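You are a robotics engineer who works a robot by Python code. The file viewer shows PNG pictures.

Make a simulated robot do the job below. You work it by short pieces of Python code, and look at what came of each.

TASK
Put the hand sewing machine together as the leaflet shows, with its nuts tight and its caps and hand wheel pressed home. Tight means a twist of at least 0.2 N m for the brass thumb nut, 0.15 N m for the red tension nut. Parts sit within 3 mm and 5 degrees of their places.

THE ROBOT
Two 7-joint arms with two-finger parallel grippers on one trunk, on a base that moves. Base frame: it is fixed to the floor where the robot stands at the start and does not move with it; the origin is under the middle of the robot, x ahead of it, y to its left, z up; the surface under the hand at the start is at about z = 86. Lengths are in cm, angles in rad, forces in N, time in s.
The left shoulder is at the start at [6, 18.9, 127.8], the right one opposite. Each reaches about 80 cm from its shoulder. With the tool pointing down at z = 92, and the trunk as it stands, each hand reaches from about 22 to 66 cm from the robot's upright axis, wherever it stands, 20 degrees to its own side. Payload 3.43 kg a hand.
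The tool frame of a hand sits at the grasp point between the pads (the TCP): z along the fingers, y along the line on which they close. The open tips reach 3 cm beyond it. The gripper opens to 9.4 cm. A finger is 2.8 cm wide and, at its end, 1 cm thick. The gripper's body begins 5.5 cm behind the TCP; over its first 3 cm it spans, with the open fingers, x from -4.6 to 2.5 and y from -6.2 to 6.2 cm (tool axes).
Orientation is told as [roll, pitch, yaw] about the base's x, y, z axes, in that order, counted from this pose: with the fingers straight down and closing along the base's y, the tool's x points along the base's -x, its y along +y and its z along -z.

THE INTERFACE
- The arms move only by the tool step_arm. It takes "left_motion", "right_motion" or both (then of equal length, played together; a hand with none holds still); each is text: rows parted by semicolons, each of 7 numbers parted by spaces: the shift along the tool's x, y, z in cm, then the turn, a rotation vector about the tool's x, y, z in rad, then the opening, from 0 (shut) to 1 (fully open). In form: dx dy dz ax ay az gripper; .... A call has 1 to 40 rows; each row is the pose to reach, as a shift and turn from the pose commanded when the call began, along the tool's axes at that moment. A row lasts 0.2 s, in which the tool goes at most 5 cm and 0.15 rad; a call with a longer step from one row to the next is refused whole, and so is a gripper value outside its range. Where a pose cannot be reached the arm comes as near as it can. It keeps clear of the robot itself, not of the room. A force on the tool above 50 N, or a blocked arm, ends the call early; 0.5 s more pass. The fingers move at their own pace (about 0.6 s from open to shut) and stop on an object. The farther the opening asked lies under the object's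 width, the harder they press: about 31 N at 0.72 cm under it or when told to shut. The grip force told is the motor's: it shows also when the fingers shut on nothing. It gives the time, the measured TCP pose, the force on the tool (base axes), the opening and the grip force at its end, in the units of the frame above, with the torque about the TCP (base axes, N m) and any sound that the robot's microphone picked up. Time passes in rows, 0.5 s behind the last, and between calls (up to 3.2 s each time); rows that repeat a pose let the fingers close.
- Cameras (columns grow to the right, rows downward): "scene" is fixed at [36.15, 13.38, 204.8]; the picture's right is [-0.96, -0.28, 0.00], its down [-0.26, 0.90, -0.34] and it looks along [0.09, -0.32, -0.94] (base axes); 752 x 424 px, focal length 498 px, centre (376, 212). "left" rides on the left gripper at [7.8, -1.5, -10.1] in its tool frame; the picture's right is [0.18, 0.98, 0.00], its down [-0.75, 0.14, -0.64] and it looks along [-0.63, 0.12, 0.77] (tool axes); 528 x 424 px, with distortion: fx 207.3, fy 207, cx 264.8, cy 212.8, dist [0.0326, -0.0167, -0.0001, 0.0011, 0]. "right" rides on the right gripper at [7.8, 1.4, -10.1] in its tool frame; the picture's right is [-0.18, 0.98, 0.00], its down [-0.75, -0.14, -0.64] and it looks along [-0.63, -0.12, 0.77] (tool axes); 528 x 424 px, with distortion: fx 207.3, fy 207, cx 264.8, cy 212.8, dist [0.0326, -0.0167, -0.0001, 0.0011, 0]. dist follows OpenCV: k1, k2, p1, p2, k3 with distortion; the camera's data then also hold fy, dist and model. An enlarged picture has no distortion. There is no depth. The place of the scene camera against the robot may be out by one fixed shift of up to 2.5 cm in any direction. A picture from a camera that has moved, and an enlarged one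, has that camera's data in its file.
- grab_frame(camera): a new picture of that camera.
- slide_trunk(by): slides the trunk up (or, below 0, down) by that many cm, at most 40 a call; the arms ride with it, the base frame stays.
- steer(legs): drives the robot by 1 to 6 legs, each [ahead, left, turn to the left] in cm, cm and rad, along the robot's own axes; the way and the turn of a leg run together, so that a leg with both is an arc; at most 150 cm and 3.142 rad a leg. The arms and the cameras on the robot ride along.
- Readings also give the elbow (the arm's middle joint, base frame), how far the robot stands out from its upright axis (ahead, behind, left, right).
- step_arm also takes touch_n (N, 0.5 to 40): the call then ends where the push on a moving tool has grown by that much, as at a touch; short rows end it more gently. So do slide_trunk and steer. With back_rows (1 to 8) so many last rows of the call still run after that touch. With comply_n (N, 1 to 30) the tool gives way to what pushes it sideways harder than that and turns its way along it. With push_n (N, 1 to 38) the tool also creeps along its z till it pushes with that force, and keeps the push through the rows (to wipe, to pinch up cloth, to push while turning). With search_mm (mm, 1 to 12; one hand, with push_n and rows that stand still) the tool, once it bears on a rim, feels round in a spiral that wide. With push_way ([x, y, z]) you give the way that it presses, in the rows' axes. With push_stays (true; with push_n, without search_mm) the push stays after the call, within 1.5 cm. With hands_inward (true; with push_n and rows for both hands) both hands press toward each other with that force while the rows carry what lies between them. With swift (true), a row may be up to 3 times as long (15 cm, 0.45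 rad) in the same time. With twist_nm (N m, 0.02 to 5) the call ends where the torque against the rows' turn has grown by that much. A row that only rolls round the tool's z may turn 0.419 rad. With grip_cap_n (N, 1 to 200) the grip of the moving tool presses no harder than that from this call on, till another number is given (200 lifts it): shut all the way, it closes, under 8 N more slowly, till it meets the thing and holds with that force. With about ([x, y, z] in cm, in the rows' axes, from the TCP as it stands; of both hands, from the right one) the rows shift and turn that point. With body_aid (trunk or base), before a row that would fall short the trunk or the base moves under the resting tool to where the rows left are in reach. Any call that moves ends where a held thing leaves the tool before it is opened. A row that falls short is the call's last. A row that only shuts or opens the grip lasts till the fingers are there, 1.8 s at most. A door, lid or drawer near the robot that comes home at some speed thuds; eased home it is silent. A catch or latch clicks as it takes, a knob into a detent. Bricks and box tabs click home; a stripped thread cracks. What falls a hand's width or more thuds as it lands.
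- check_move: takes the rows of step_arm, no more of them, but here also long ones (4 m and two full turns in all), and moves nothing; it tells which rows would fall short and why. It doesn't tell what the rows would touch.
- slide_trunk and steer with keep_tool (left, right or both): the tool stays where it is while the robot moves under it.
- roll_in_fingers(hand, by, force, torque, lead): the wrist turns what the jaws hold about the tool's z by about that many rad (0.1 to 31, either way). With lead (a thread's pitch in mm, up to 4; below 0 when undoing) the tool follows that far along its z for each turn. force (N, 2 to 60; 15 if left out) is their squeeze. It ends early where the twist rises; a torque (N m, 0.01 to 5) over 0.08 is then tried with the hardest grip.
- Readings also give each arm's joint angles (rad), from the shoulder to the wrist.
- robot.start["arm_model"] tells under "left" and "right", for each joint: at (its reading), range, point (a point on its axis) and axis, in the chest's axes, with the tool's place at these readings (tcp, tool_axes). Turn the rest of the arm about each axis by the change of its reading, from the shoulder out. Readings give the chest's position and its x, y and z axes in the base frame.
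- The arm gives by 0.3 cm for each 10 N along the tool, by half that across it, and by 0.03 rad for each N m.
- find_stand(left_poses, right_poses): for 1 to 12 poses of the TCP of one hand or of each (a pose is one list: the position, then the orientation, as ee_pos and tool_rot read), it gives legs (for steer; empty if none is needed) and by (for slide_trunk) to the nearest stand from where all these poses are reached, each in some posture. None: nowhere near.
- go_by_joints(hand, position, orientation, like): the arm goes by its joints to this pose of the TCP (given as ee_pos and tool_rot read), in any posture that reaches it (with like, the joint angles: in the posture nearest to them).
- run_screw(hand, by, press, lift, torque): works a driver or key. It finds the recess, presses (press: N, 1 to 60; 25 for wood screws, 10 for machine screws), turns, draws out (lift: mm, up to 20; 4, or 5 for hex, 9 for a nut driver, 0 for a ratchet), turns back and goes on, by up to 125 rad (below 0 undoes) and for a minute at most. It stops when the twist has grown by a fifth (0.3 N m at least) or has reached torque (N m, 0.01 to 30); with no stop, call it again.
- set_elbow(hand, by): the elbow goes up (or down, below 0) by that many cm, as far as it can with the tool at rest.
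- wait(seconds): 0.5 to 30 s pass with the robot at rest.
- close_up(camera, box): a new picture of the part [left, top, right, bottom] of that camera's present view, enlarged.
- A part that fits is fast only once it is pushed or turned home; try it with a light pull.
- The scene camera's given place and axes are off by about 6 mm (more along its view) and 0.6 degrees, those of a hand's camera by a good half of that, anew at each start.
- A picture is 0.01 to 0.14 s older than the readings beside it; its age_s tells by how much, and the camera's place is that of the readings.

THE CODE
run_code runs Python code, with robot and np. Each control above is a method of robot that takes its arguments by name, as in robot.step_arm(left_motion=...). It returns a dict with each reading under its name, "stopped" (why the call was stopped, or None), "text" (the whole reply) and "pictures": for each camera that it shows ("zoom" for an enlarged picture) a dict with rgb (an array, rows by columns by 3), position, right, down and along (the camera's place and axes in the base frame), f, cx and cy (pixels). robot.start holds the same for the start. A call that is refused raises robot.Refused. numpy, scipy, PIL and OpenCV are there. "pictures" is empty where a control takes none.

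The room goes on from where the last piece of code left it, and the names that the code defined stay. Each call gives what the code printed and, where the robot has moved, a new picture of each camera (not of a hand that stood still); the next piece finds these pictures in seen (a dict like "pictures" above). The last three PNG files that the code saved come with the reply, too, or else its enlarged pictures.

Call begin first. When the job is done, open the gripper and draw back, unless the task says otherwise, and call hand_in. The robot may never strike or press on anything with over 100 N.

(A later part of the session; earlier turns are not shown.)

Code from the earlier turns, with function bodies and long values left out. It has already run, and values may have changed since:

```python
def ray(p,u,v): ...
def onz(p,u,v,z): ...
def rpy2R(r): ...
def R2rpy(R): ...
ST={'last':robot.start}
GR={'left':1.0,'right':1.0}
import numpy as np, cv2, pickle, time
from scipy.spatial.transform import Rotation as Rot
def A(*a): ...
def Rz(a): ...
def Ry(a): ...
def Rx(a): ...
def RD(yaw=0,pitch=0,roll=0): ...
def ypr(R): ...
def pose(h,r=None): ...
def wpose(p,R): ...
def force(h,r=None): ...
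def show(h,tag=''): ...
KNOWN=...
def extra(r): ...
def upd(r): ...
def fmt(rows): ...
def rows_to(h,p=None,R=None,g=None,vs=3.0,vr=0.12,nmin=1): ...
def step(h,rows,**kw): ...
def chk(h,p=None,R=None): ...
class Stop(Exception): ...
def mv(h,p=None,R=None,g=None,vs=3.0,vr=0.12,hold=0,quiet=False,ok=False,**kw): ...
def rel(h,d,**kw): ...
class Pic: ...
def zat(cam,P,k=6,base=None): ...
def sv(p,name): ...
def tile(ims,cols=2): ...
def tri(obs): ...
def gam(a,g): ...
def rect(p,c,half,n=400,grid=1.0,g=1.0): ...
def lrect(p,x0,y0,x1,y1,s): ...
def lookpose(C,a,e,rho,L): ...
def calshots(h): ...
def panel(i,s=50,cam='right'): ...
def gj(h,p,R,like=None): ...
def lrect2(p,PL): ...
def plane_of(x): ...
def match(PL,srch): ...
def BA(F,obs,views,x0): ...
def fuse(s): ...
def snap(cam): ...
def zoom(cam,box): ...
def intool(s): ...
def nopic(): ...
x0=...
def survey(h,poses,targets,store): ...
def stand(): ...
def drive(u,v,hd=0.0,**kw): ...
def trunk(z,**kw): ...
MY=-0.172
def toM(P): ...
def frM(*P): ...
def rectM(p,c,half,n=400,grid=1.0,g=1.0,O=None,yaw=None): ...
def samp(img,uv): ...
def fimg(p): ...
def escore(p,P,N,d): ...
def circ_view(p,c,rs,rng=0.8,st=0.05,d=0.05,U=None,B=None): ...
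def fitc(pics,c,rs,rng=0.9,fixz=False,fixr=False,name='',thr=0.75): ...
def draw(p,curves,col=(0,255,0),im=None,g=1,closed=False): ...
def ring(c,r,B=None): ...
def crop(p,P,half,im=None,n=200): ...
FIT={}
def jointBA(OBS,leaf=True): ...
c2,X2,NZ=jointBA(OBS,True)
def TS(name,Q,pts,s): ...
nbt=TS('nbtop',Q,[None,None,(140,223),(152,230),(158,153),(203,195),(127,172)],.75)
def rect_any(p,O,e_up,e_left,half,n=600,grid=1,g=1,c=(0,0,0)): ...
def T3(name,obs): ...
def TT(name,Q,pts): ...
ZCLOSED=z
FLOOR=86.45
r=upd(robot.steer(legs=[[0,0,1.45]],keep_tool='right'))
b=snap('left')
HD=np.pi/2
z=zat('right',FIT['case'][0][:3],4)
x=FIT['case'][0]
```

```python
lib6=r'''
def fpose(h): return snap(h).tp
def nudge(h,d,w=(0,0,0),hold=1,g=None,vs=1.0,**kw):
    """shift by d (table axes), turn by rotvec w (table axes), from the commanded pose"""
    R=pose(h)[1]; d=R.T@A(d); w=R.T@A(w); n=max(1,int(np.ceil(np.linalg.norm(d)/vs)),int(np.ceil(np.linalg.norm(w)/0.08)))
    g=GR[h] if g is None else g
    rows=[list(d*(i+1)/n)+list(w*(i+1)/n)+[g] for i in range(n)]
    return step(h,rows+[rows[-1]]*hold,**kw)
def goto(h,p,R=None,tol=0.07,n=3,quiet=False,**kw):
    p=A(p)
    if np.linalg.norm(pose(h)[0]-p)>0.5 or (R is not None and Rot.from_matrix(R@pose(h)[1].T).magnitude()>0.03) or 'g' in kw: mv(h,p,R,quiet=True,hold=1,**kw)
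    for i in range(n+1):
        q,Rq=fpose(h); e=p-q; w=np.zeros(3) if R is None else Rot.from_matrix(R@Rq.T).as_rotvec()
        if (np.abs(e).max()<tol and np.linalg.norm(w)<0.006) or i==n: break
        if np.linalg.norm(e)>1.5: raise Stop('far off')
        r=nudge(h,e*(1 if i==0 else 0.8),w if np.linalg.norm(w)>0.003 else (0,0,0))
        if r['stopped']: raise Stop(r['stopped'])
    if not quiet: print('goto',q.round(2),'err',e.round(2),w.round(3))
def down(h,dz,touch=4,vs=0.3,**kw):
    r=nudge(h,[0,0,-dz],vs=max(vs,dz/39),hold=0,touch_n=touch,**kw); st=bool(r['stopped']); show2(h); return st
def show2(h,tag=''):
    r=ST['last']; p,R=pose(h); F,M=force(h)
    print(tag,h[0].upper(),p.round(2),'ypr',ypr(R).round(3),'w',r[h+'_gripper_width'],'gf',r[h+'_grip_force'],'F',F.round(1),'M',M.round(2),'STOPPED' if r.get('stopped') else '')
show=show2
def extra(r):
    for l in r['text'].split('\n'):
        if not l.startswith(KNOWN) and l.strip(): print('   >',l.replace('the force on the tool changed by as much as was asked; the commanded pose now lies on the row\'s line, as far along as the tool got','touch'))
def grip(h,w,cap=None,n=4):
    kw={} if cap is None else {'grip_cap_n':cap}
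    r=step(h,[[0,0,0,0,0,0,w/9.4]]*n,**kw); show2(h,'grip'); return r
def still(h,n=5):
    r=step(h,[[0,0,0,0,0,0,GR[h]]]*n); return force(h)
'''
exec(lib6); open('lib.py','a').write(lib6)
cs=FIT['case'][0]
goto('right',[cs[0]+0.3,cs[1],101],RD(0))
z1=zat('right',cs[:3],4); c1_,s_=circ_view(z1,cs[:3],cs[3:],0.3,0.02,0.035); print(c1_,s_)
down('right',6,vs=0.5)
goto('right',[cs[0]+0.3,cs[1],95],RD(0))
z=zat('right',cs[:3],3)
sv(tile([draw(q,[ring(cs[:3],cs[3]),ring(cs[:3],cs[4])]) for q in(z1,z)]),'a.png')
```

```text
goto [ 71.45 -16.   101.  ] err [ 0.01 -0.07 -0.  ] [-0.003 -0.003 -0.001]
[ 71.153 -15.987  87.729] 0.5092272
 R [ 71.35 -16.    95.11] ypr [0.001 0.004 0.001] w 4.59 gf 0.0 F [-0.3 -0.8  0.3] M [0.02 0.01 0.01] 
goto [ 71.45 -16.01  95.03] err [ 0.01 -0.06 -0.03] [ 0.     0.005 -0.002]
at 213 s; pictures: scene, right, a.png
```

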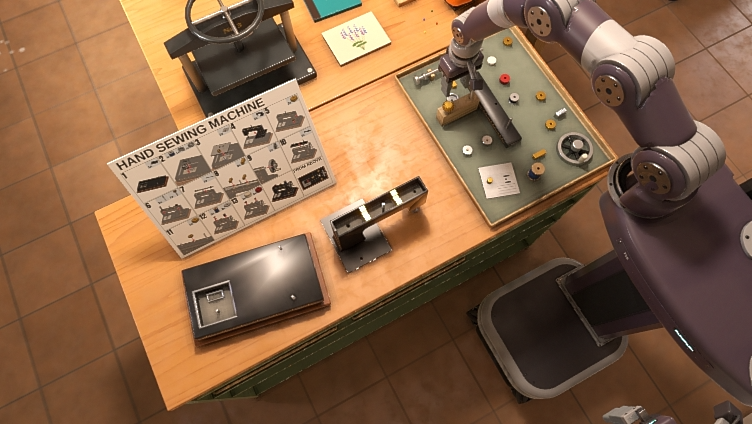

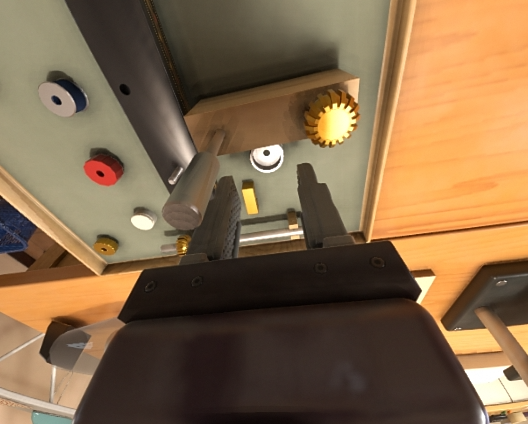

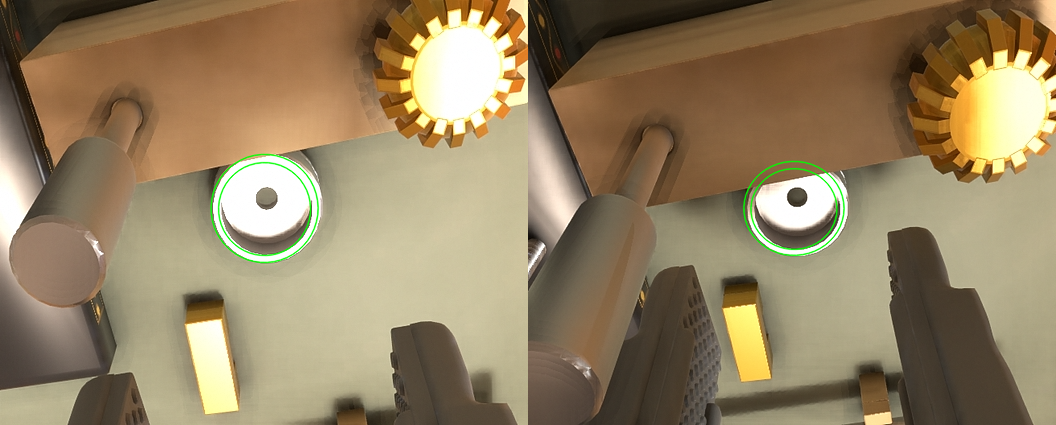

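```python
print('closed tip centre',intool(ZCLOSED).onplane(258,176,[1.35,0,0],[1,0,0]))
nudge('right',[0,0.04,0])
st=down('right',5.2,touch=3,vs=0.3)
if not st:
    print(fpose('right')[0])
    grip('right',0,cap=15)
    z0=zat('right',cs[:3],3)
    nudge('right',[0,0,5],vs=0.5); show('right')
    p_,R_=fpose('right'); z=zat('right',p_-A(0,0,2.2),4)
    sv(tile([z0,z]),'a.png')
```

```text
closed tip centre [1.35  0.    3.033]
 R [ 71.43 -15.92  89.88] ypr [ 0.002 -0.003  0.   ] w 4.59 gf 0.0 F [0.1 0.4 0.2] M [-0.03 -0.03  0.01] 
[ 71.395 -15.943  89.824]
grip R [ 71.42 -15.87  89.9 ] ypr [ 0.003 -0.003 -0.002] w 3.05 gf 13.4 F [0.6 0.2 0.7] M [0.01 0.02 0.01] 
 R [ 71.61 -16.05  94.79] ypr [ 0.003 -0.003 -0.002] w 3.05 gf 13.7 F [ 0.5 -0.1 -0.2] M [ 0.03 -0.04  0.02]
at 222 s; pictures: scene, right, a.png
```

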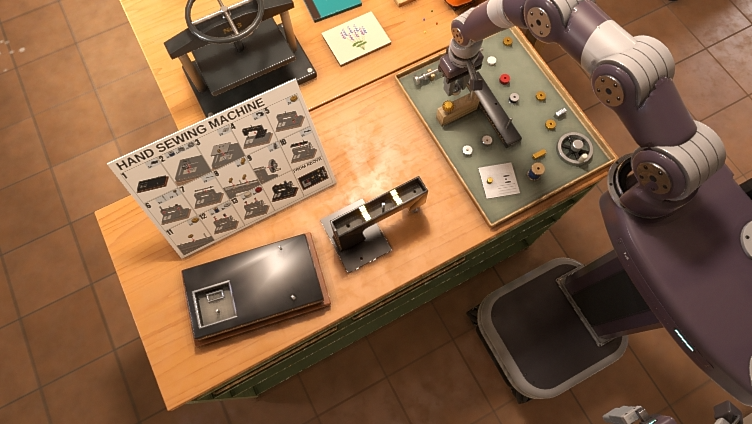

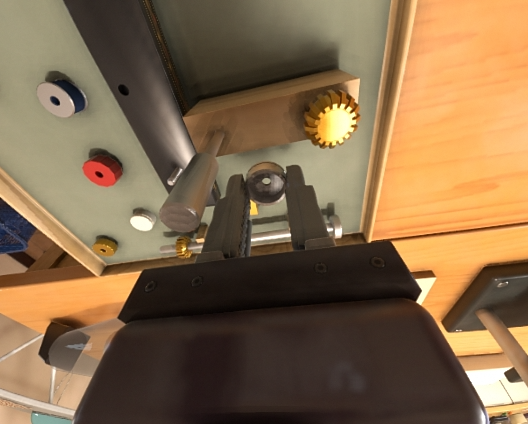

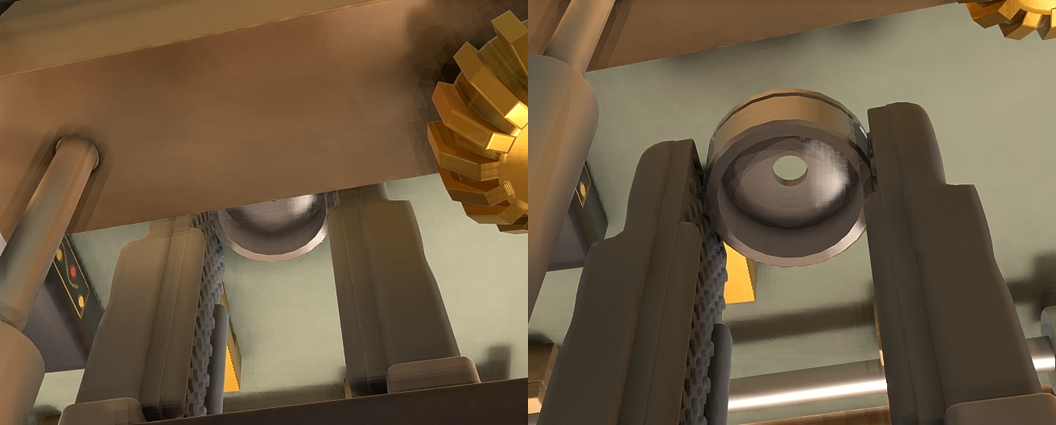

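```python
zt=intool(z); hc=zt.onz(262,170,3.06); rc,s_=circ_view(zt,[hc[0],hc[1],2.10],(1.53,1.3),0.3,0.02,0.035); print(hc,rc,s_)
nudge('right',[0,0,17],vs=1.5); show('right')
mv('right',[58,-10,118],RD(0),quiet=True)
drive(5,20,HD)
pin=X2['pin'].copy(); print(pin)
goto('right',[pin[0],pin[1],104],RD(MY))
HOLD=A(hc[0],hc[1],3.38)  # bottom centre of held part, tool frame
def over(P,gap,R,h='right',**kw): goto(h,A(P)+A(0,0,gap)-R@HOLD,R,**kw)
over(pin,3.0,RD(MY))
z=zat('right',pin+A(0,0,1.5),4); zt=intool(z)
im=draw(z,[ring(pin,0.2),[pin,pin-A(0,0,1.9)]]); im=draw(zt,[ring(rc,1.53),ring(hc,0.35)],(255,0,0),im); sv(im,'a.png')
```

```text
[0.334 0.027 3.06 ] [0.294 0.007 2.1  ] 0.45830265
 R [ 71.51 -16.02 111.85] ypr [ 0.003 -0.003 -0.002] w 3.05 gf 14.0 F [ 0.2 -0.8  0.1] M [0.03 0.   0.  ] 
stand [  4.9  20.1 130. ] 1.578 
[47.044 60.354 90.371]
goto [ 47.04  60.34 104.06] err [ 0.    0.01 -0.06] [-0.     0.005 -0.002]
goto [47.39 60.24 96.67] err [-0.02  0.02  0.08] [-0.004  0.004 -0.001]
at 236 s; pictures: scene, right, left, a.png
```

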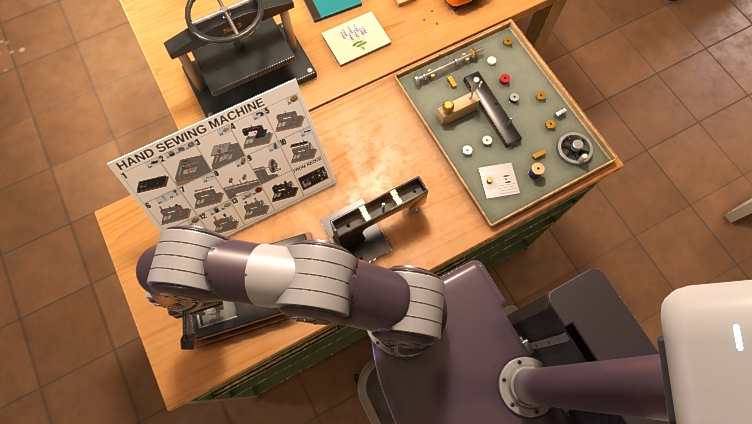

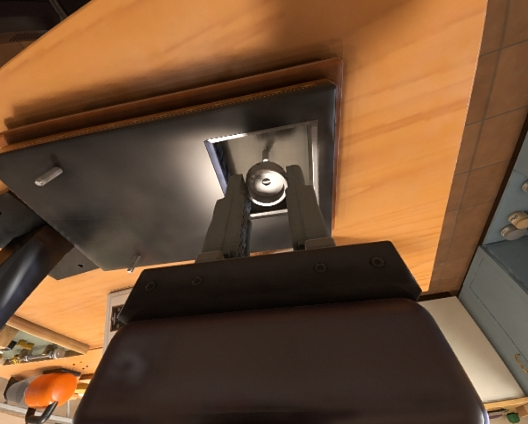

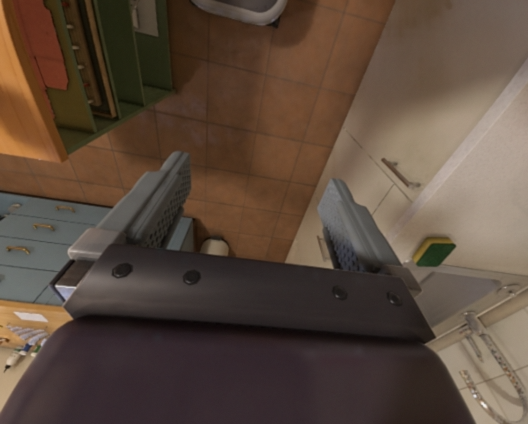

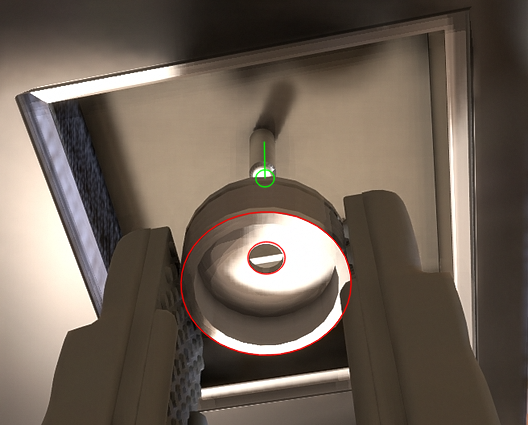

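```python
def aim(z,uv,zt_,h='right'):
    """lateral shift that puts HOLD over the point seen at uv (height zt_)"""
    P=z.onz(*uv,zt_); p_,R_=z.tp; d=P-(p_+R_@HOLD); print('aim',P.round(2),'d',d.round(2)); return d
d=aim(z,(262,177),pin[2])
nudge('right',[d[0],d[1],-2.6],vs=0.5)
z=zat('right',pin,6); zt=intool(z); print(z.tp[0]+z.tp[1]@HOLD)
im=draw(z,[ring(pin,0.2)]); im=draw(zt,[ring(hc,0.35)],(255,0,0),im); sv(im,'a.png')
```

```text
aim [47.   60.31 90.37] d [-0.07 -0.03 -2.92]
[47.064 60.339 90.682]
at 238 s; pictures: scene, right, a.png
```

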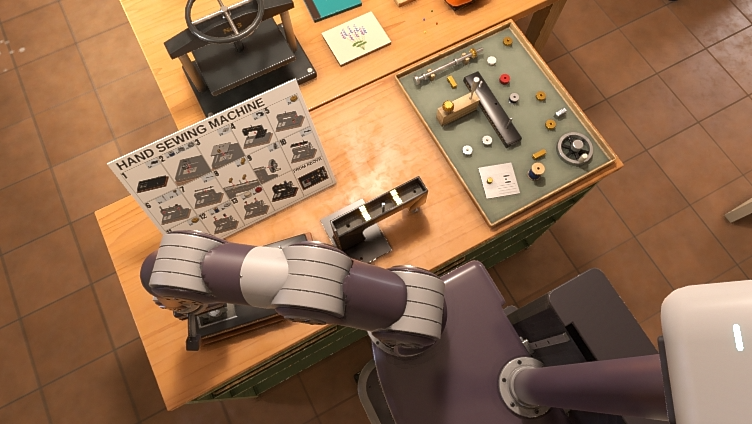

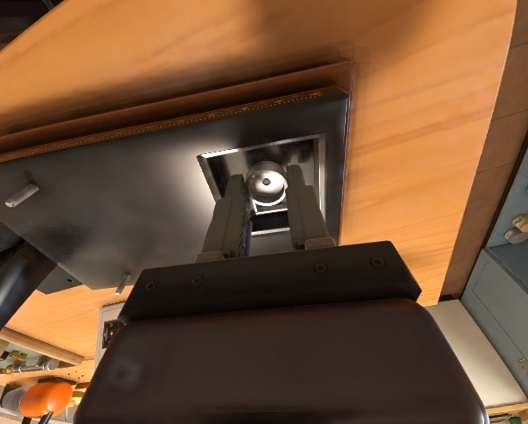

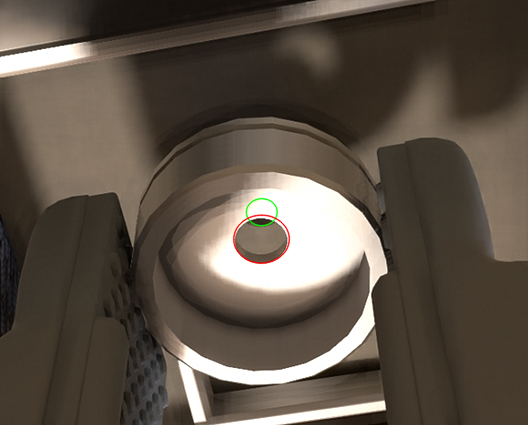

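```python
st=down('right',2.6,touch=3,vs=0.1)
p_,R_=fpose('right'); print('bottom',p_+R_@HOLD)
z=zat('right',pin,6); sv(z,'a.png')
```

```text
> stopped in row 7 (right hand): touch
 R [47.37 60.26 93.64] ypr [-0.171 -0.003  0.005] w 3.05 gf 14.0 F [-0.8 -0.3  0.4] M [-0.    0.01  0.03] STOPPED
bottom [47.04  60.392 90.268]
at 240 s; pictures: scene, right, a.png
```

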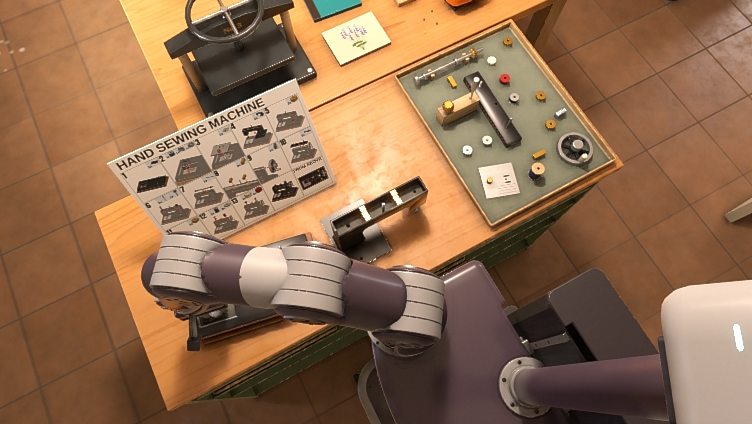

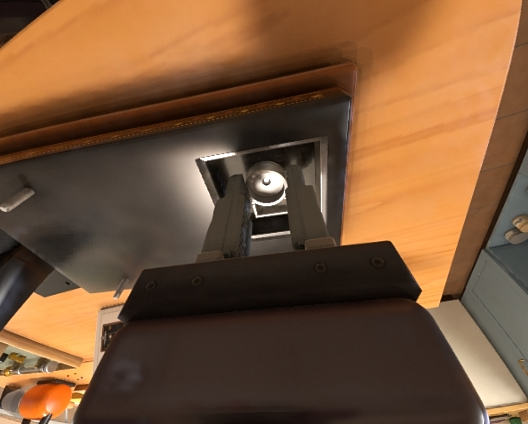

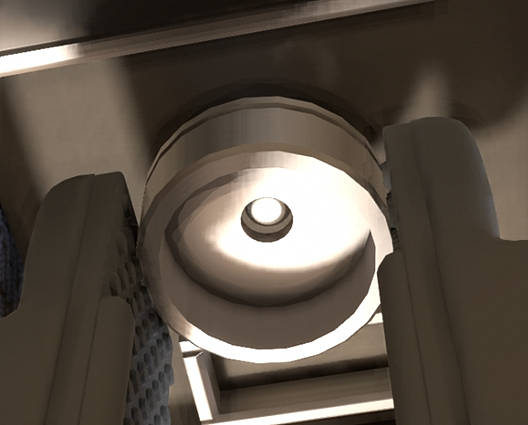

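```python
st=down('right',2.2,touch=5,vs=0.1)
p_,R_=fpose('right'); print('bottom',p_+R_@HOLD)
z=zat('right',pin,6); sv(z,'a.png')
```

```text
> stopped in row 22 (right hand): touch
 R [47.37 60.26 91.77] ypr [-0.171 -0.003  0.005] w 3.05 gf 13.7 F [-0.4 -0.2  2. ] M [-0.04  0.03 -0.01] STOPPED
bottom [47.037 60.343 88.326]
at 245 s; pictures: scene, right, a.png
```

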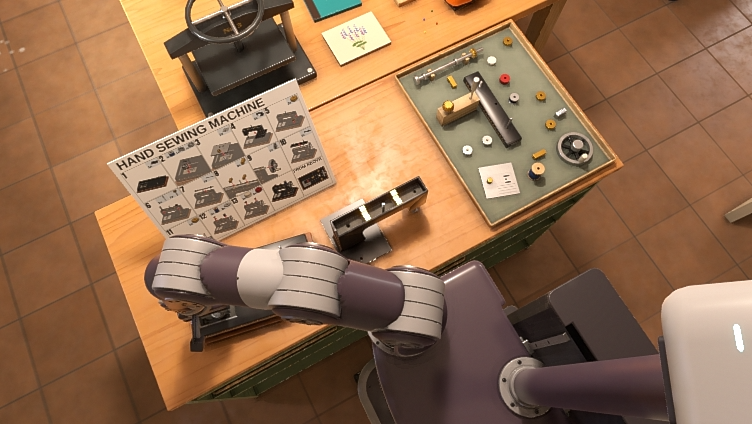

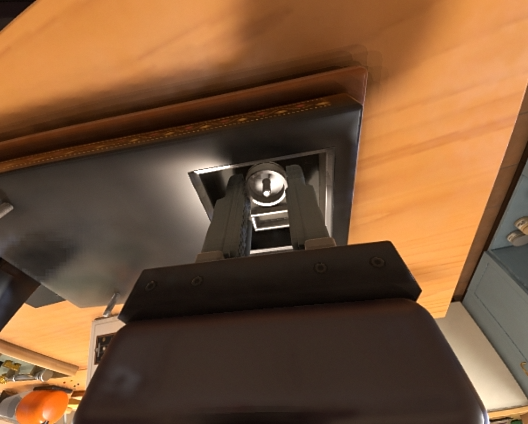

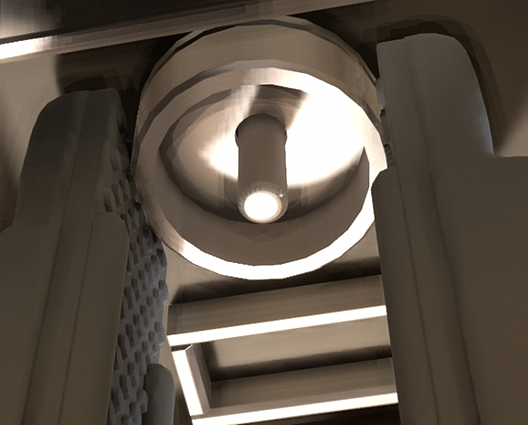

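```python
grip('right',3.9,n=3)
nudge('right',[0,0,12],vs=1.5)
z=zat('right',pin,4); 
PLf=plane_of(x0[18:22]); LO,ex,ey=PLf
Pd=LO+12.6*ex+7.0*ey
p_,R_=lookpose(Pd,0.3,0.95,0,9)
print(p_,chk('right',p_,R_))
mv('right',[52,52,114],RD(0.3,-0.3),g=1,quiet=True)
mv('right',p_,R_,hold=2)
b=snap('right')
z2=zat('right',Pd,6,b); z3=zat('right',LO+13.6*ex+4.0*ey,6,b); z4=zat('right',LO+21.5*ex+9.3*ey,6,b)
sv(tile([z,z2.rgb[::-1,::-1],z3.rgb[::-1,::-1],z4.rgb[::-1,::-1]]),'a.png')
```

```text
grip R [47.29 60.22 91.71] ypr [-0.171 -0.003  0.003] w 3.92 gf 0.1 F [ 0.1  0.1 -0.9] M [ 0.   -0.01 -0.03] 
[ 70.481  49.202 114.241] every row is in reach
 R [ 70.55  49.01 114.1 ] ypr [ 0.301 -0.618 -0.001] w 9.37 gf 0.0 F [0.6 0.6 0.6] M [-0.04  0.01 -0.01]
at 252 s; pictures: scene, right, a.png
```

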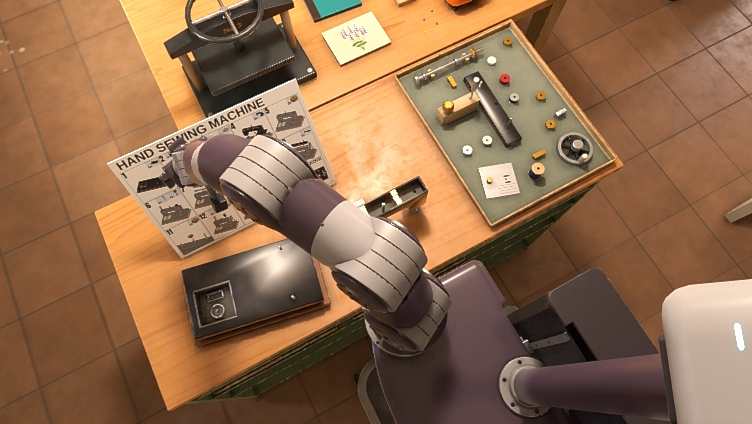

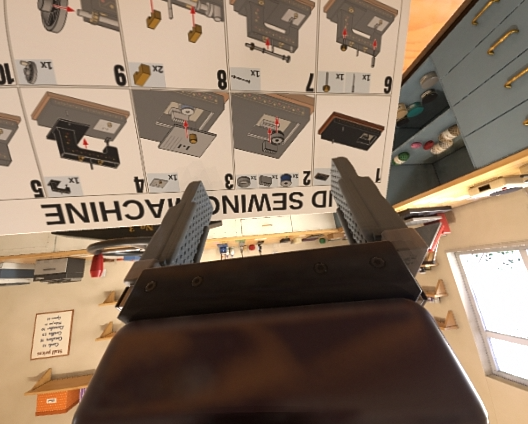

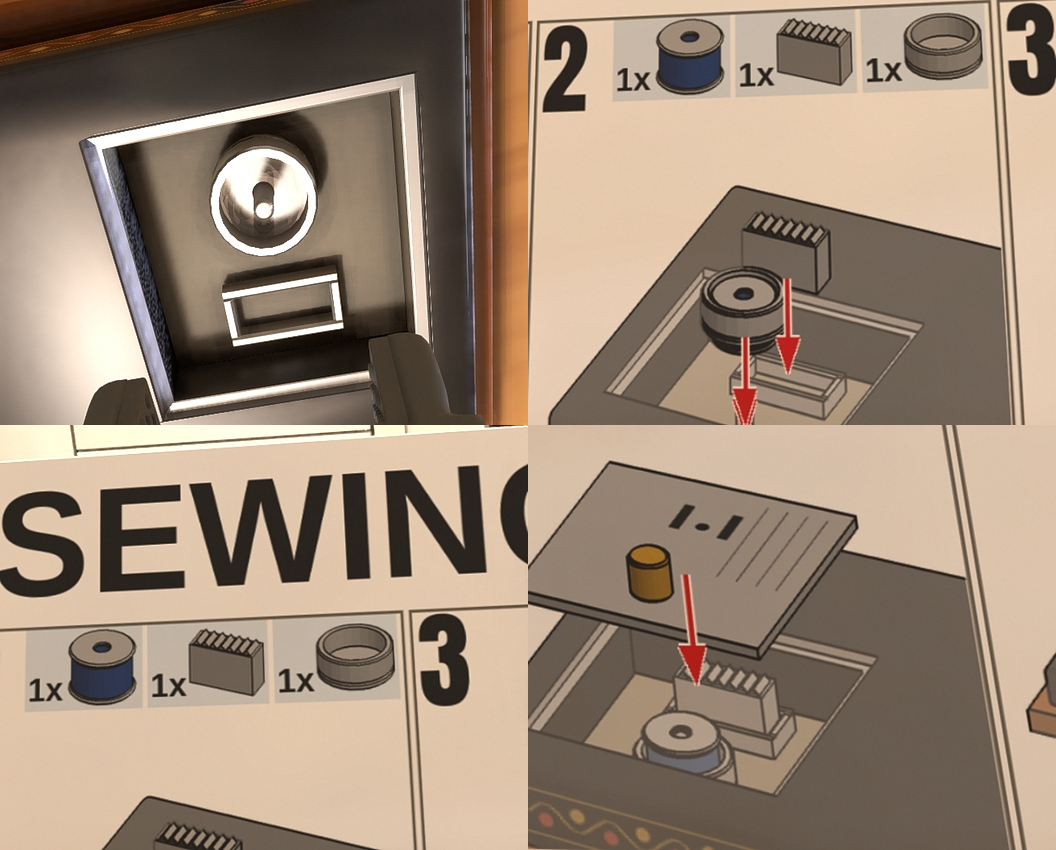

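```python
f=lambda im,x,y,w,h:cv2.resize(np.ascontiguousarray(im[::-1,::-1][y:y+h,x:x+w]),None,fx=4.5,fy=4.5,interpolation=cv2.INTER_CUBIC)
sv(tile([f(z2.rgb,205,200,110,75),f(z2.rgb,235,10,110,75),f(z4.rgb,140,225,120,75)],3),'a.png')
mv('right',[52,45,118],RD(0),quiet=True)
drive(5,-50,HD)
bob=X2['bob'].copy()
goto('right',[bob[0],bob[1],104],RD(0),g=4.0/9.4)
zs=[zat('right',bob,6)]
goto('right',[bob[0],bob[1],94],RD(0))
zs.append(zat('right',bob,6))
for z in zs: print(circ_view(z,bob,(1.19,0.32),0.3,0.02,0.03))
sv(tile([draw(z,[ring(bob,1.19),ring(bob,.32),ring(bob-A(0,0,1.58),1.19)]) for z in zs]),'b.png')
```

```text
stand [  5.  -50.3 130.1] 1.575 
goto [ 63.66 -30.73 103.97] err [0.03 0.04 0.03] [-0.004  0.002 -0.003]
goto [ 63.68 -30.69  93.96] err [0.01 0.01 0.04] [-0.001 -0.004 -0.004]
(array([ 63.691, -30.727,  88.03 ]), np.float32(0.77461374))
(array([ 63.671, -30.687,  88.03 ]), np.float32(0.79257464))
at 263 s; pictures: scene, right, left, a.png, b.png
```

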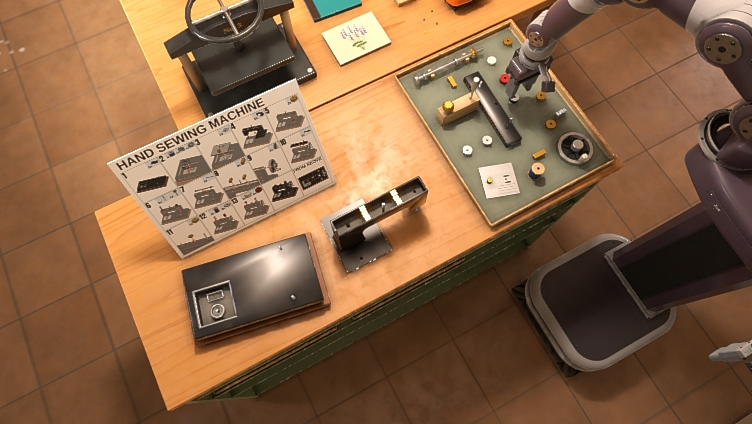

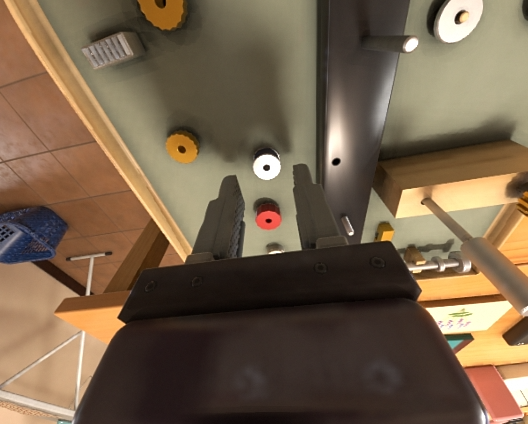

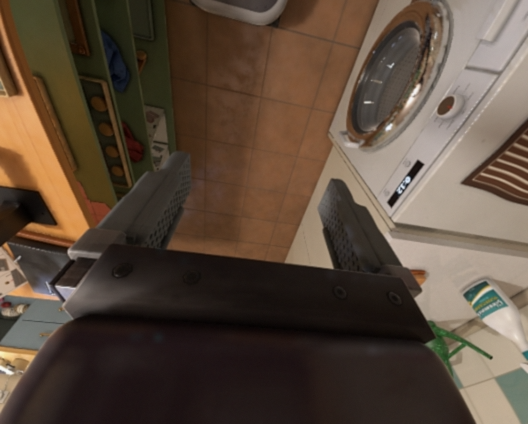

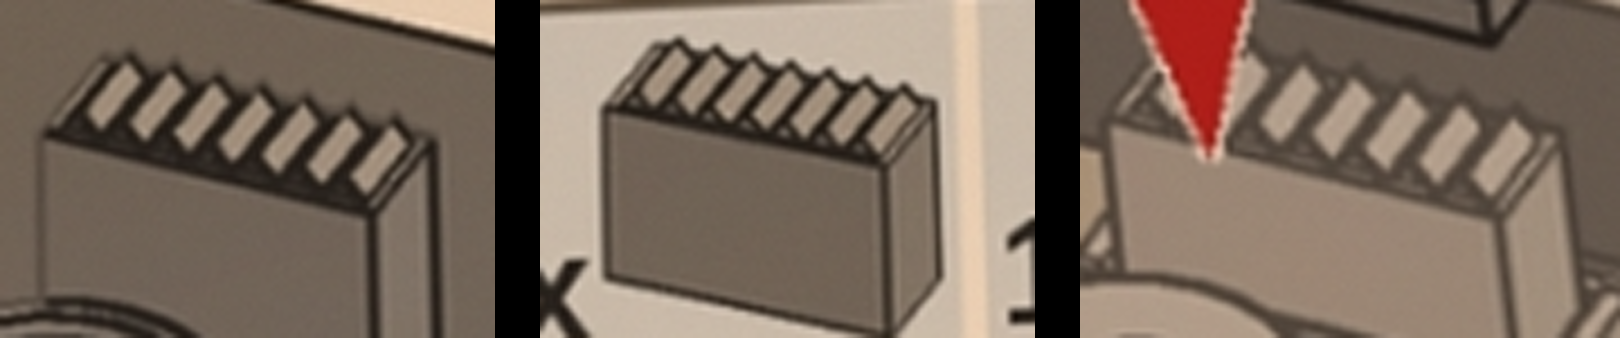

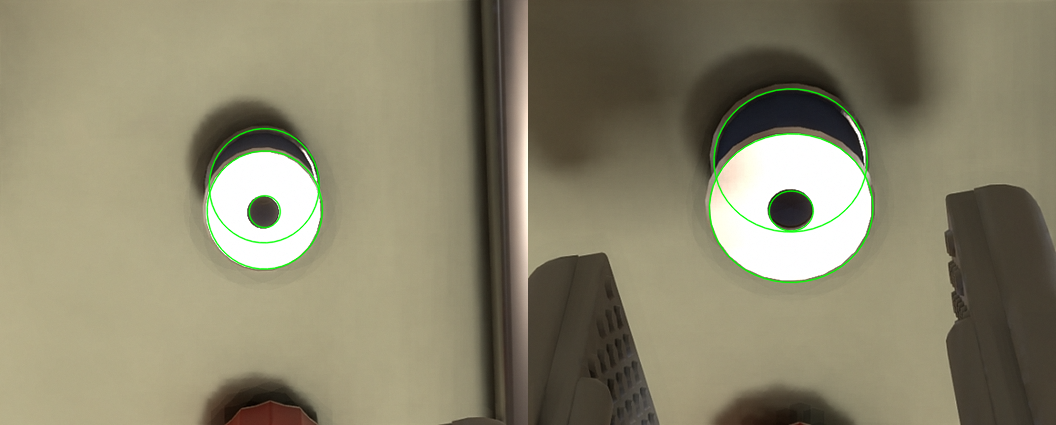

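```python
goto('right',[63.68,-30.69,90.46],RD(0),vs=0.5)
za=zat('right',bob,5); ca,_=circ_view(za,bob,(1.19,0.32),0.3,0.02,0.03); pa,Ra=za.tp; print('in tool before',Ra.T@(ca-pa))
grip('right',0,cap=10)
nudge('right',[0,0,3],vs=0.4); show('right')
z=zat('right',fpose('right')[0]-A(0,0,2.6),5); zt=intool(z)
ztop=(Ra.T@(ca-pa))[2]
rc,s_=circ_view(zt,[0,0,ztop],(1.19,0.32),0.4,0.02,0.03); print(rc,s_)
sv(tile([za,draw(zt,[ring(rc,1.19),ring(rc,.32),ring(rc+A(0,0,1.6),1.19)])]),'a.png')
```

```text
goto [ 63.65 -30.67  90.43] err [ 0.03 -0.02  0.03] [0.004 0.003 0.003]
in tool before [-0.057 -0.008  2.4  ]
grip R [ 63.65 -30.7   90.37] ypr [-0.003  0.    -0.001] w 2.44 gf 8.8 F [ 0.  -0.3  0.6] M [0.03 0.04 0.02] 
 R [ 63.61 -30.72  93.46] ypr [-0.003 -0.002 -0.001] w 2.44 gf 8.8 F [-0.3 -0.3 -0.6] M [ 0.02 -0.01  0.02] 
[-0.04  0.    2.4 ] 0.7116032
at 269 s; pictures: scene, right, a.png
```

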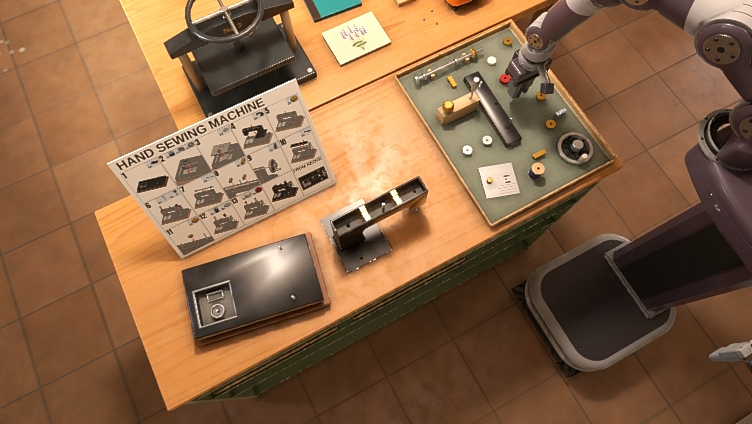

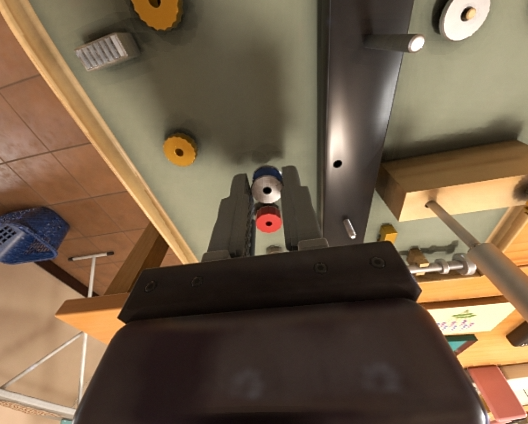

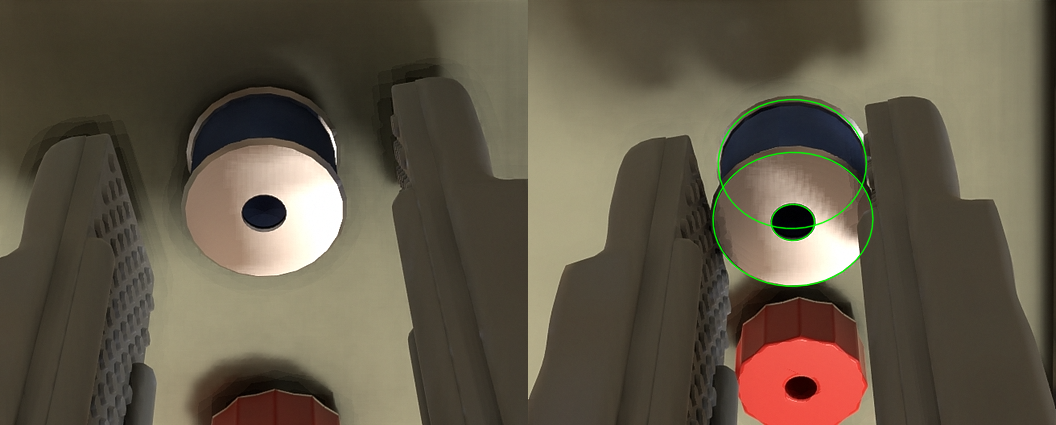

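```python
lib7=r'''
def carry(v,z=119,R=None,u=5):
    p,_=pose('right')
    if p[2]<z-1: mv('right',[p[0],p[1],z],quiet=True,vs=2.5)
    c,_=stand(); mv('right',[54,c[1]+26,z],R,quiet=True)
    drive(u,v,HD)
def over(P,gap,R,h='right',**kw): goto(h,A(P)+A(0,0,gap)-R@HOLD,R,**kw)
def aim(z,uv,zt_):
    P=z.onz(*uv,zt_); p_,R_=z.tp; d=P-(p_+R_@HOLD); print('aim',P.round(2),'d',d.round(2)); return d
def held(h='right'):
    p_,R_=fpose(h); P=p_+R_@HOLD; print('held point',P.round(2)); return P
'''
exec(lib7); open('lib.py','a').write(lib7)
HOLD=A(rc[0],rc[1],4.0)
carry(20)
over(pin,10,RD(MY),quiet=True); over(pin,3.3,RD(MY))
z=zat('right',pin+A(0,0,1.5),5); zt=intool(z)
print(circ_view(zt,rc,(1.19,0.32),0.3,0.02,0.03))
im=draw(z,[ring(pin,0.2),ring([pin[0],pin[1],89.64],1.53)]); im=draw(zt,[ring(rc,1.19)],(255,0,0),im); sv(im,'a.png')
```

```text
stand [  5.   20.2 130.1] 1.575 
goto [47.11 60.35 97.74] err [-0.1   0.01 -0.07] [ 0.     0.    -0.002]
(array([-0.04,  0.  ,  2.4 ]), np.float32(0.7696618))
at 283 s; pictures: scene, right, left, a.png
```

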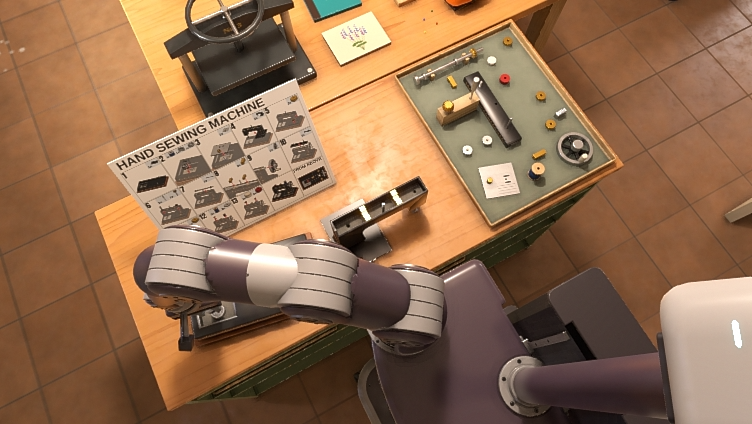

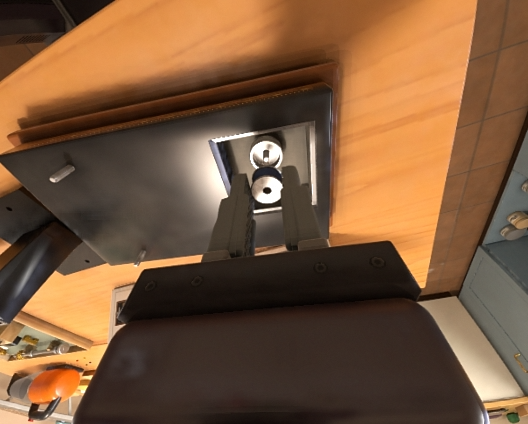

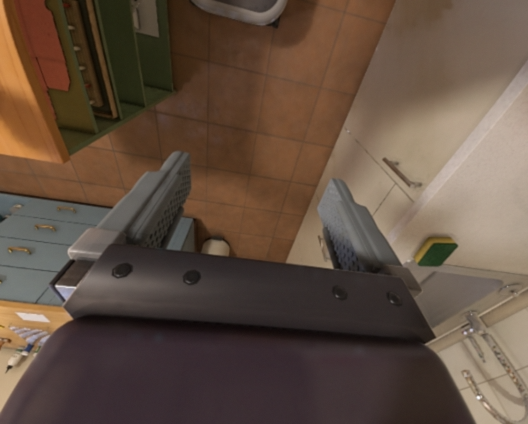

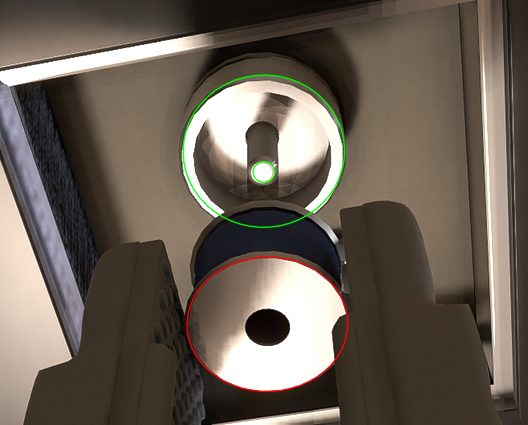

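```python
d=aim(z,(263,172),pin[2])
nudge('right',[d[0],d[1],-3.0],vs=0.5); held()
st=down('right',2.4,touch=4,vs=0.1); P=held()
z=zat('right',pin,6); sv(z,'a.png')
```

```text
aim [47.05 60.34 90.37] d [-0.1  -0.   -3.37]
held point [46.88 60.37 90.56]
   > stopped in row 22 (right hand): touch
 R [47.07 60.37 92.78] ypr [-0.17   0.     0.001] w 2.44 gf 8.5 F [ 0.8  0.2 -0.3] M [ 0.04 -0.04 -0.02] STOPPED
held point [47.02 60.31 88.7 ]
at 290 s; pictures: scene, right, a.png
```

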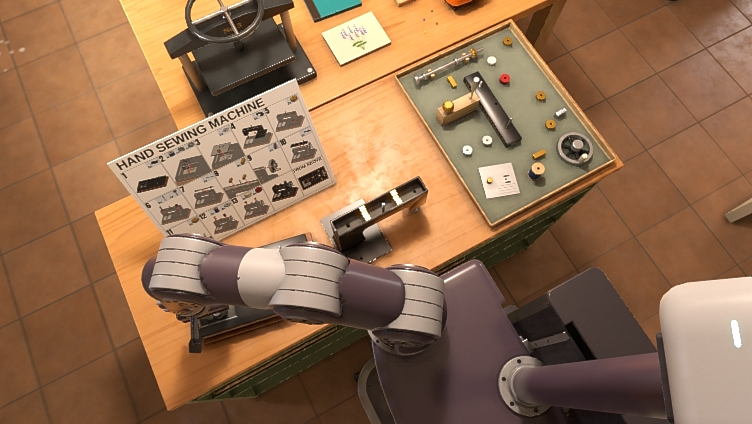

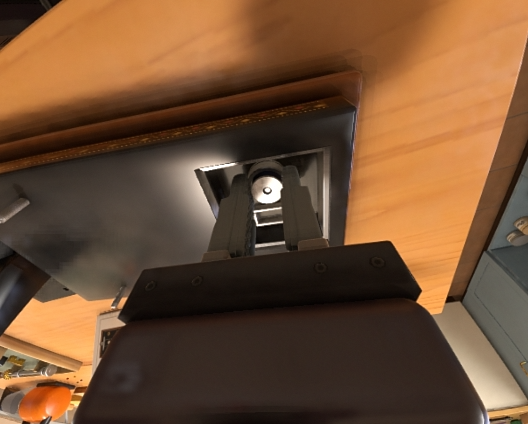

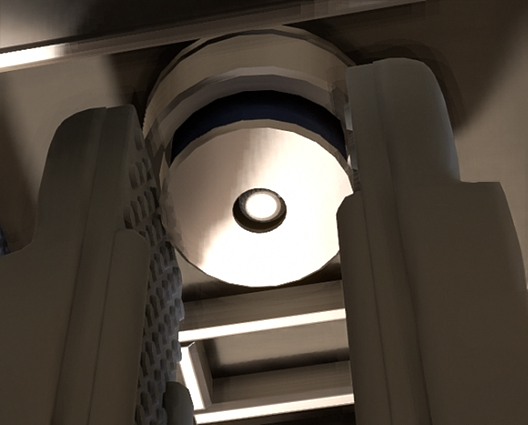

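```python
grip('right',3.3,n=3)
nudge('right',[0,0,8],vs=1.5); zw=zat('right',pin,4)
carry(-58)
dog=A(54.13,-39.02,88.25); DY=0.068
goto('right',[dog[0]+6,dog[1],100],RD(DY),g=4.0/9.4,quiet=True); zs=[zat('right',dog,6)]
goto('right',[dog[0],dog[1],94],RD(DY)); zs.append(zat('right',dog,6))
def box(c,yaw,a,b):
    return A([A(c)+Rz(yaw)@A(i*a/2,j*b/2,0) for i,j in((1,1),(1,-1),(-1,-1),(-1,1),(1,1))])
sv(tile([zw]+[draw(z,[box(dog,DY,1.1,2.95),box([dog[0],dog[1],FLOOR],DY,1.1,2.95)]) for z in zs],3),'a.png')
```

```text
grip R [47.   60.32 92.75] ypr [-0.17  0.    0.  ] w 3.33 gf 0.2 F [ 0.4 -0.3 -0.4] M [-0.01  0.06  0.01] 
stand [  5.2 -57.5 130.2] 1.578 
goto [ 54.14 -38.99  94.  ] err [-0.01 -0.03  0.  ] [-0.    -0.    -0.001]
at 304 s; pictures: scene, right, left, a.png
```

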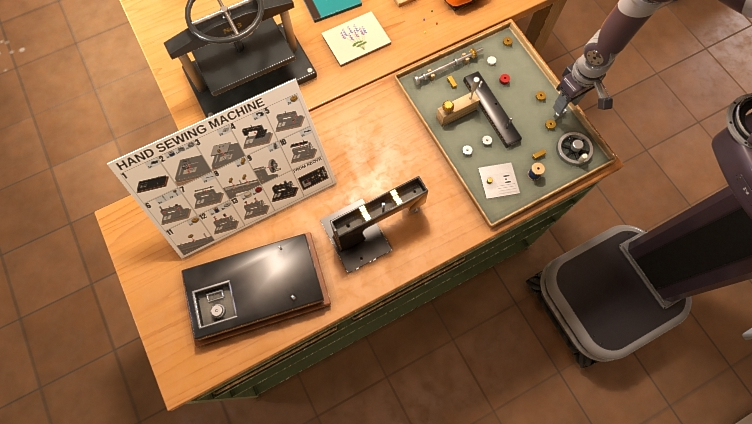

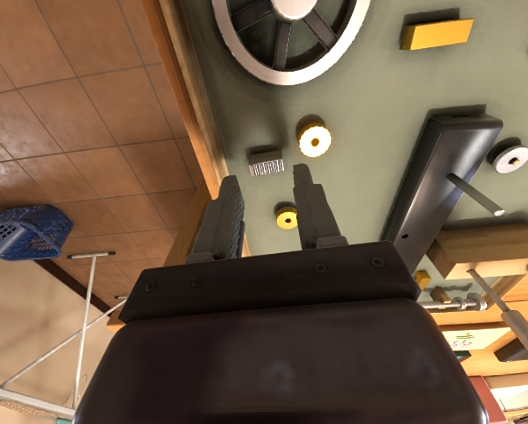

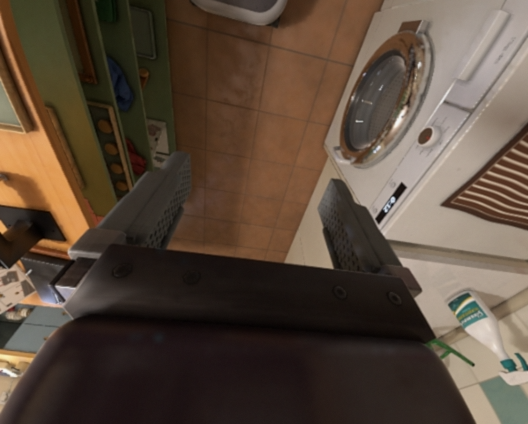

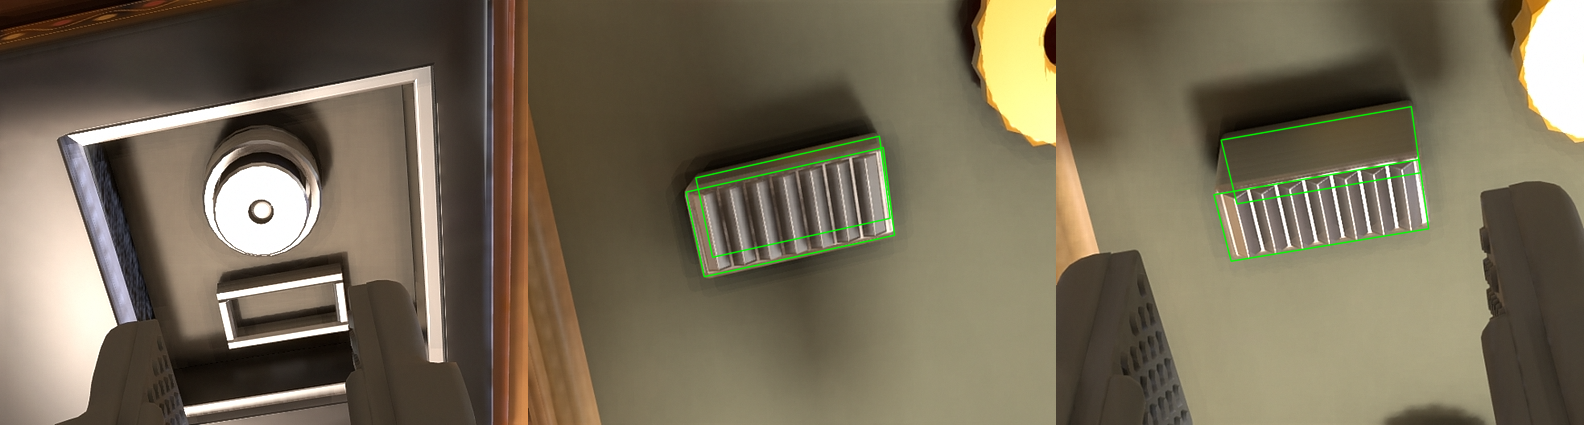

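```python
grip('right',3.6,n=2)
goto('right',[dog[0],dog[1],91.3],RD(DY),vs=0.6)
st=down('right',0.9,touch=3,vs=0.15)
za=zat('right',dog,5); pa,Ra=za.tp; dt=Ra.T@(dog-pa); print(dt)
grip('right',0,cap=14)
nudge('right',[0,0,3],vs=0.4); show('right')
z=zat('right',fpose('right')[0]-A(0,0,2.6),5); zt=intool(z)
sv(tile([draw(za,[box(dog,DY,1.1,2.95),box([dog[0],dog[1],FLOOR],DY,1.1,2.95)]),draw(zt,[box([dt[0],0,dt[2]],0,1.1,2.95),box([dt[0],0,dt[2]+1.8],0,1.1,2.95)])]),'a.png')
```

```text
grip R [ 54.1  -38.96  94.01] ypr [ 0.069  0.003 -0.   ] w 4.03 gf 0.0 F [-0.1 -0.1 -0.5] M [0.01 0.   0.03] 
goto [ 54.07 -39.09  91.31] err [ 0.06  0.07 -0.01] [ 0.001 -0.005 -0.001]
 R [ 54.07 -39.    90.37] ypr [0.069 0.005 0.   ] w 3.61 gf 0.0 F [-0.5  0.1  1.1] M [-0.01 -0.02  0.  ] 
[-0.105 -0.096  2.102]
grip R [ 54.12 -39.02  90.41] ypr [0.069 0.005 0.   ] w 2.95 gf 12.0 F [-0.7  0.3  0.8] M [ 0.04  0.02 -0.02] 
 R [ 53.94 -38.95  93.52] ypr [0.069 0.007 0.   ] w 2.95 gf 12.1 F [-0.1  1.1 -0.5] M [0.   0.   0.01]
at 315 s; pictures: scene, right, a.png
```

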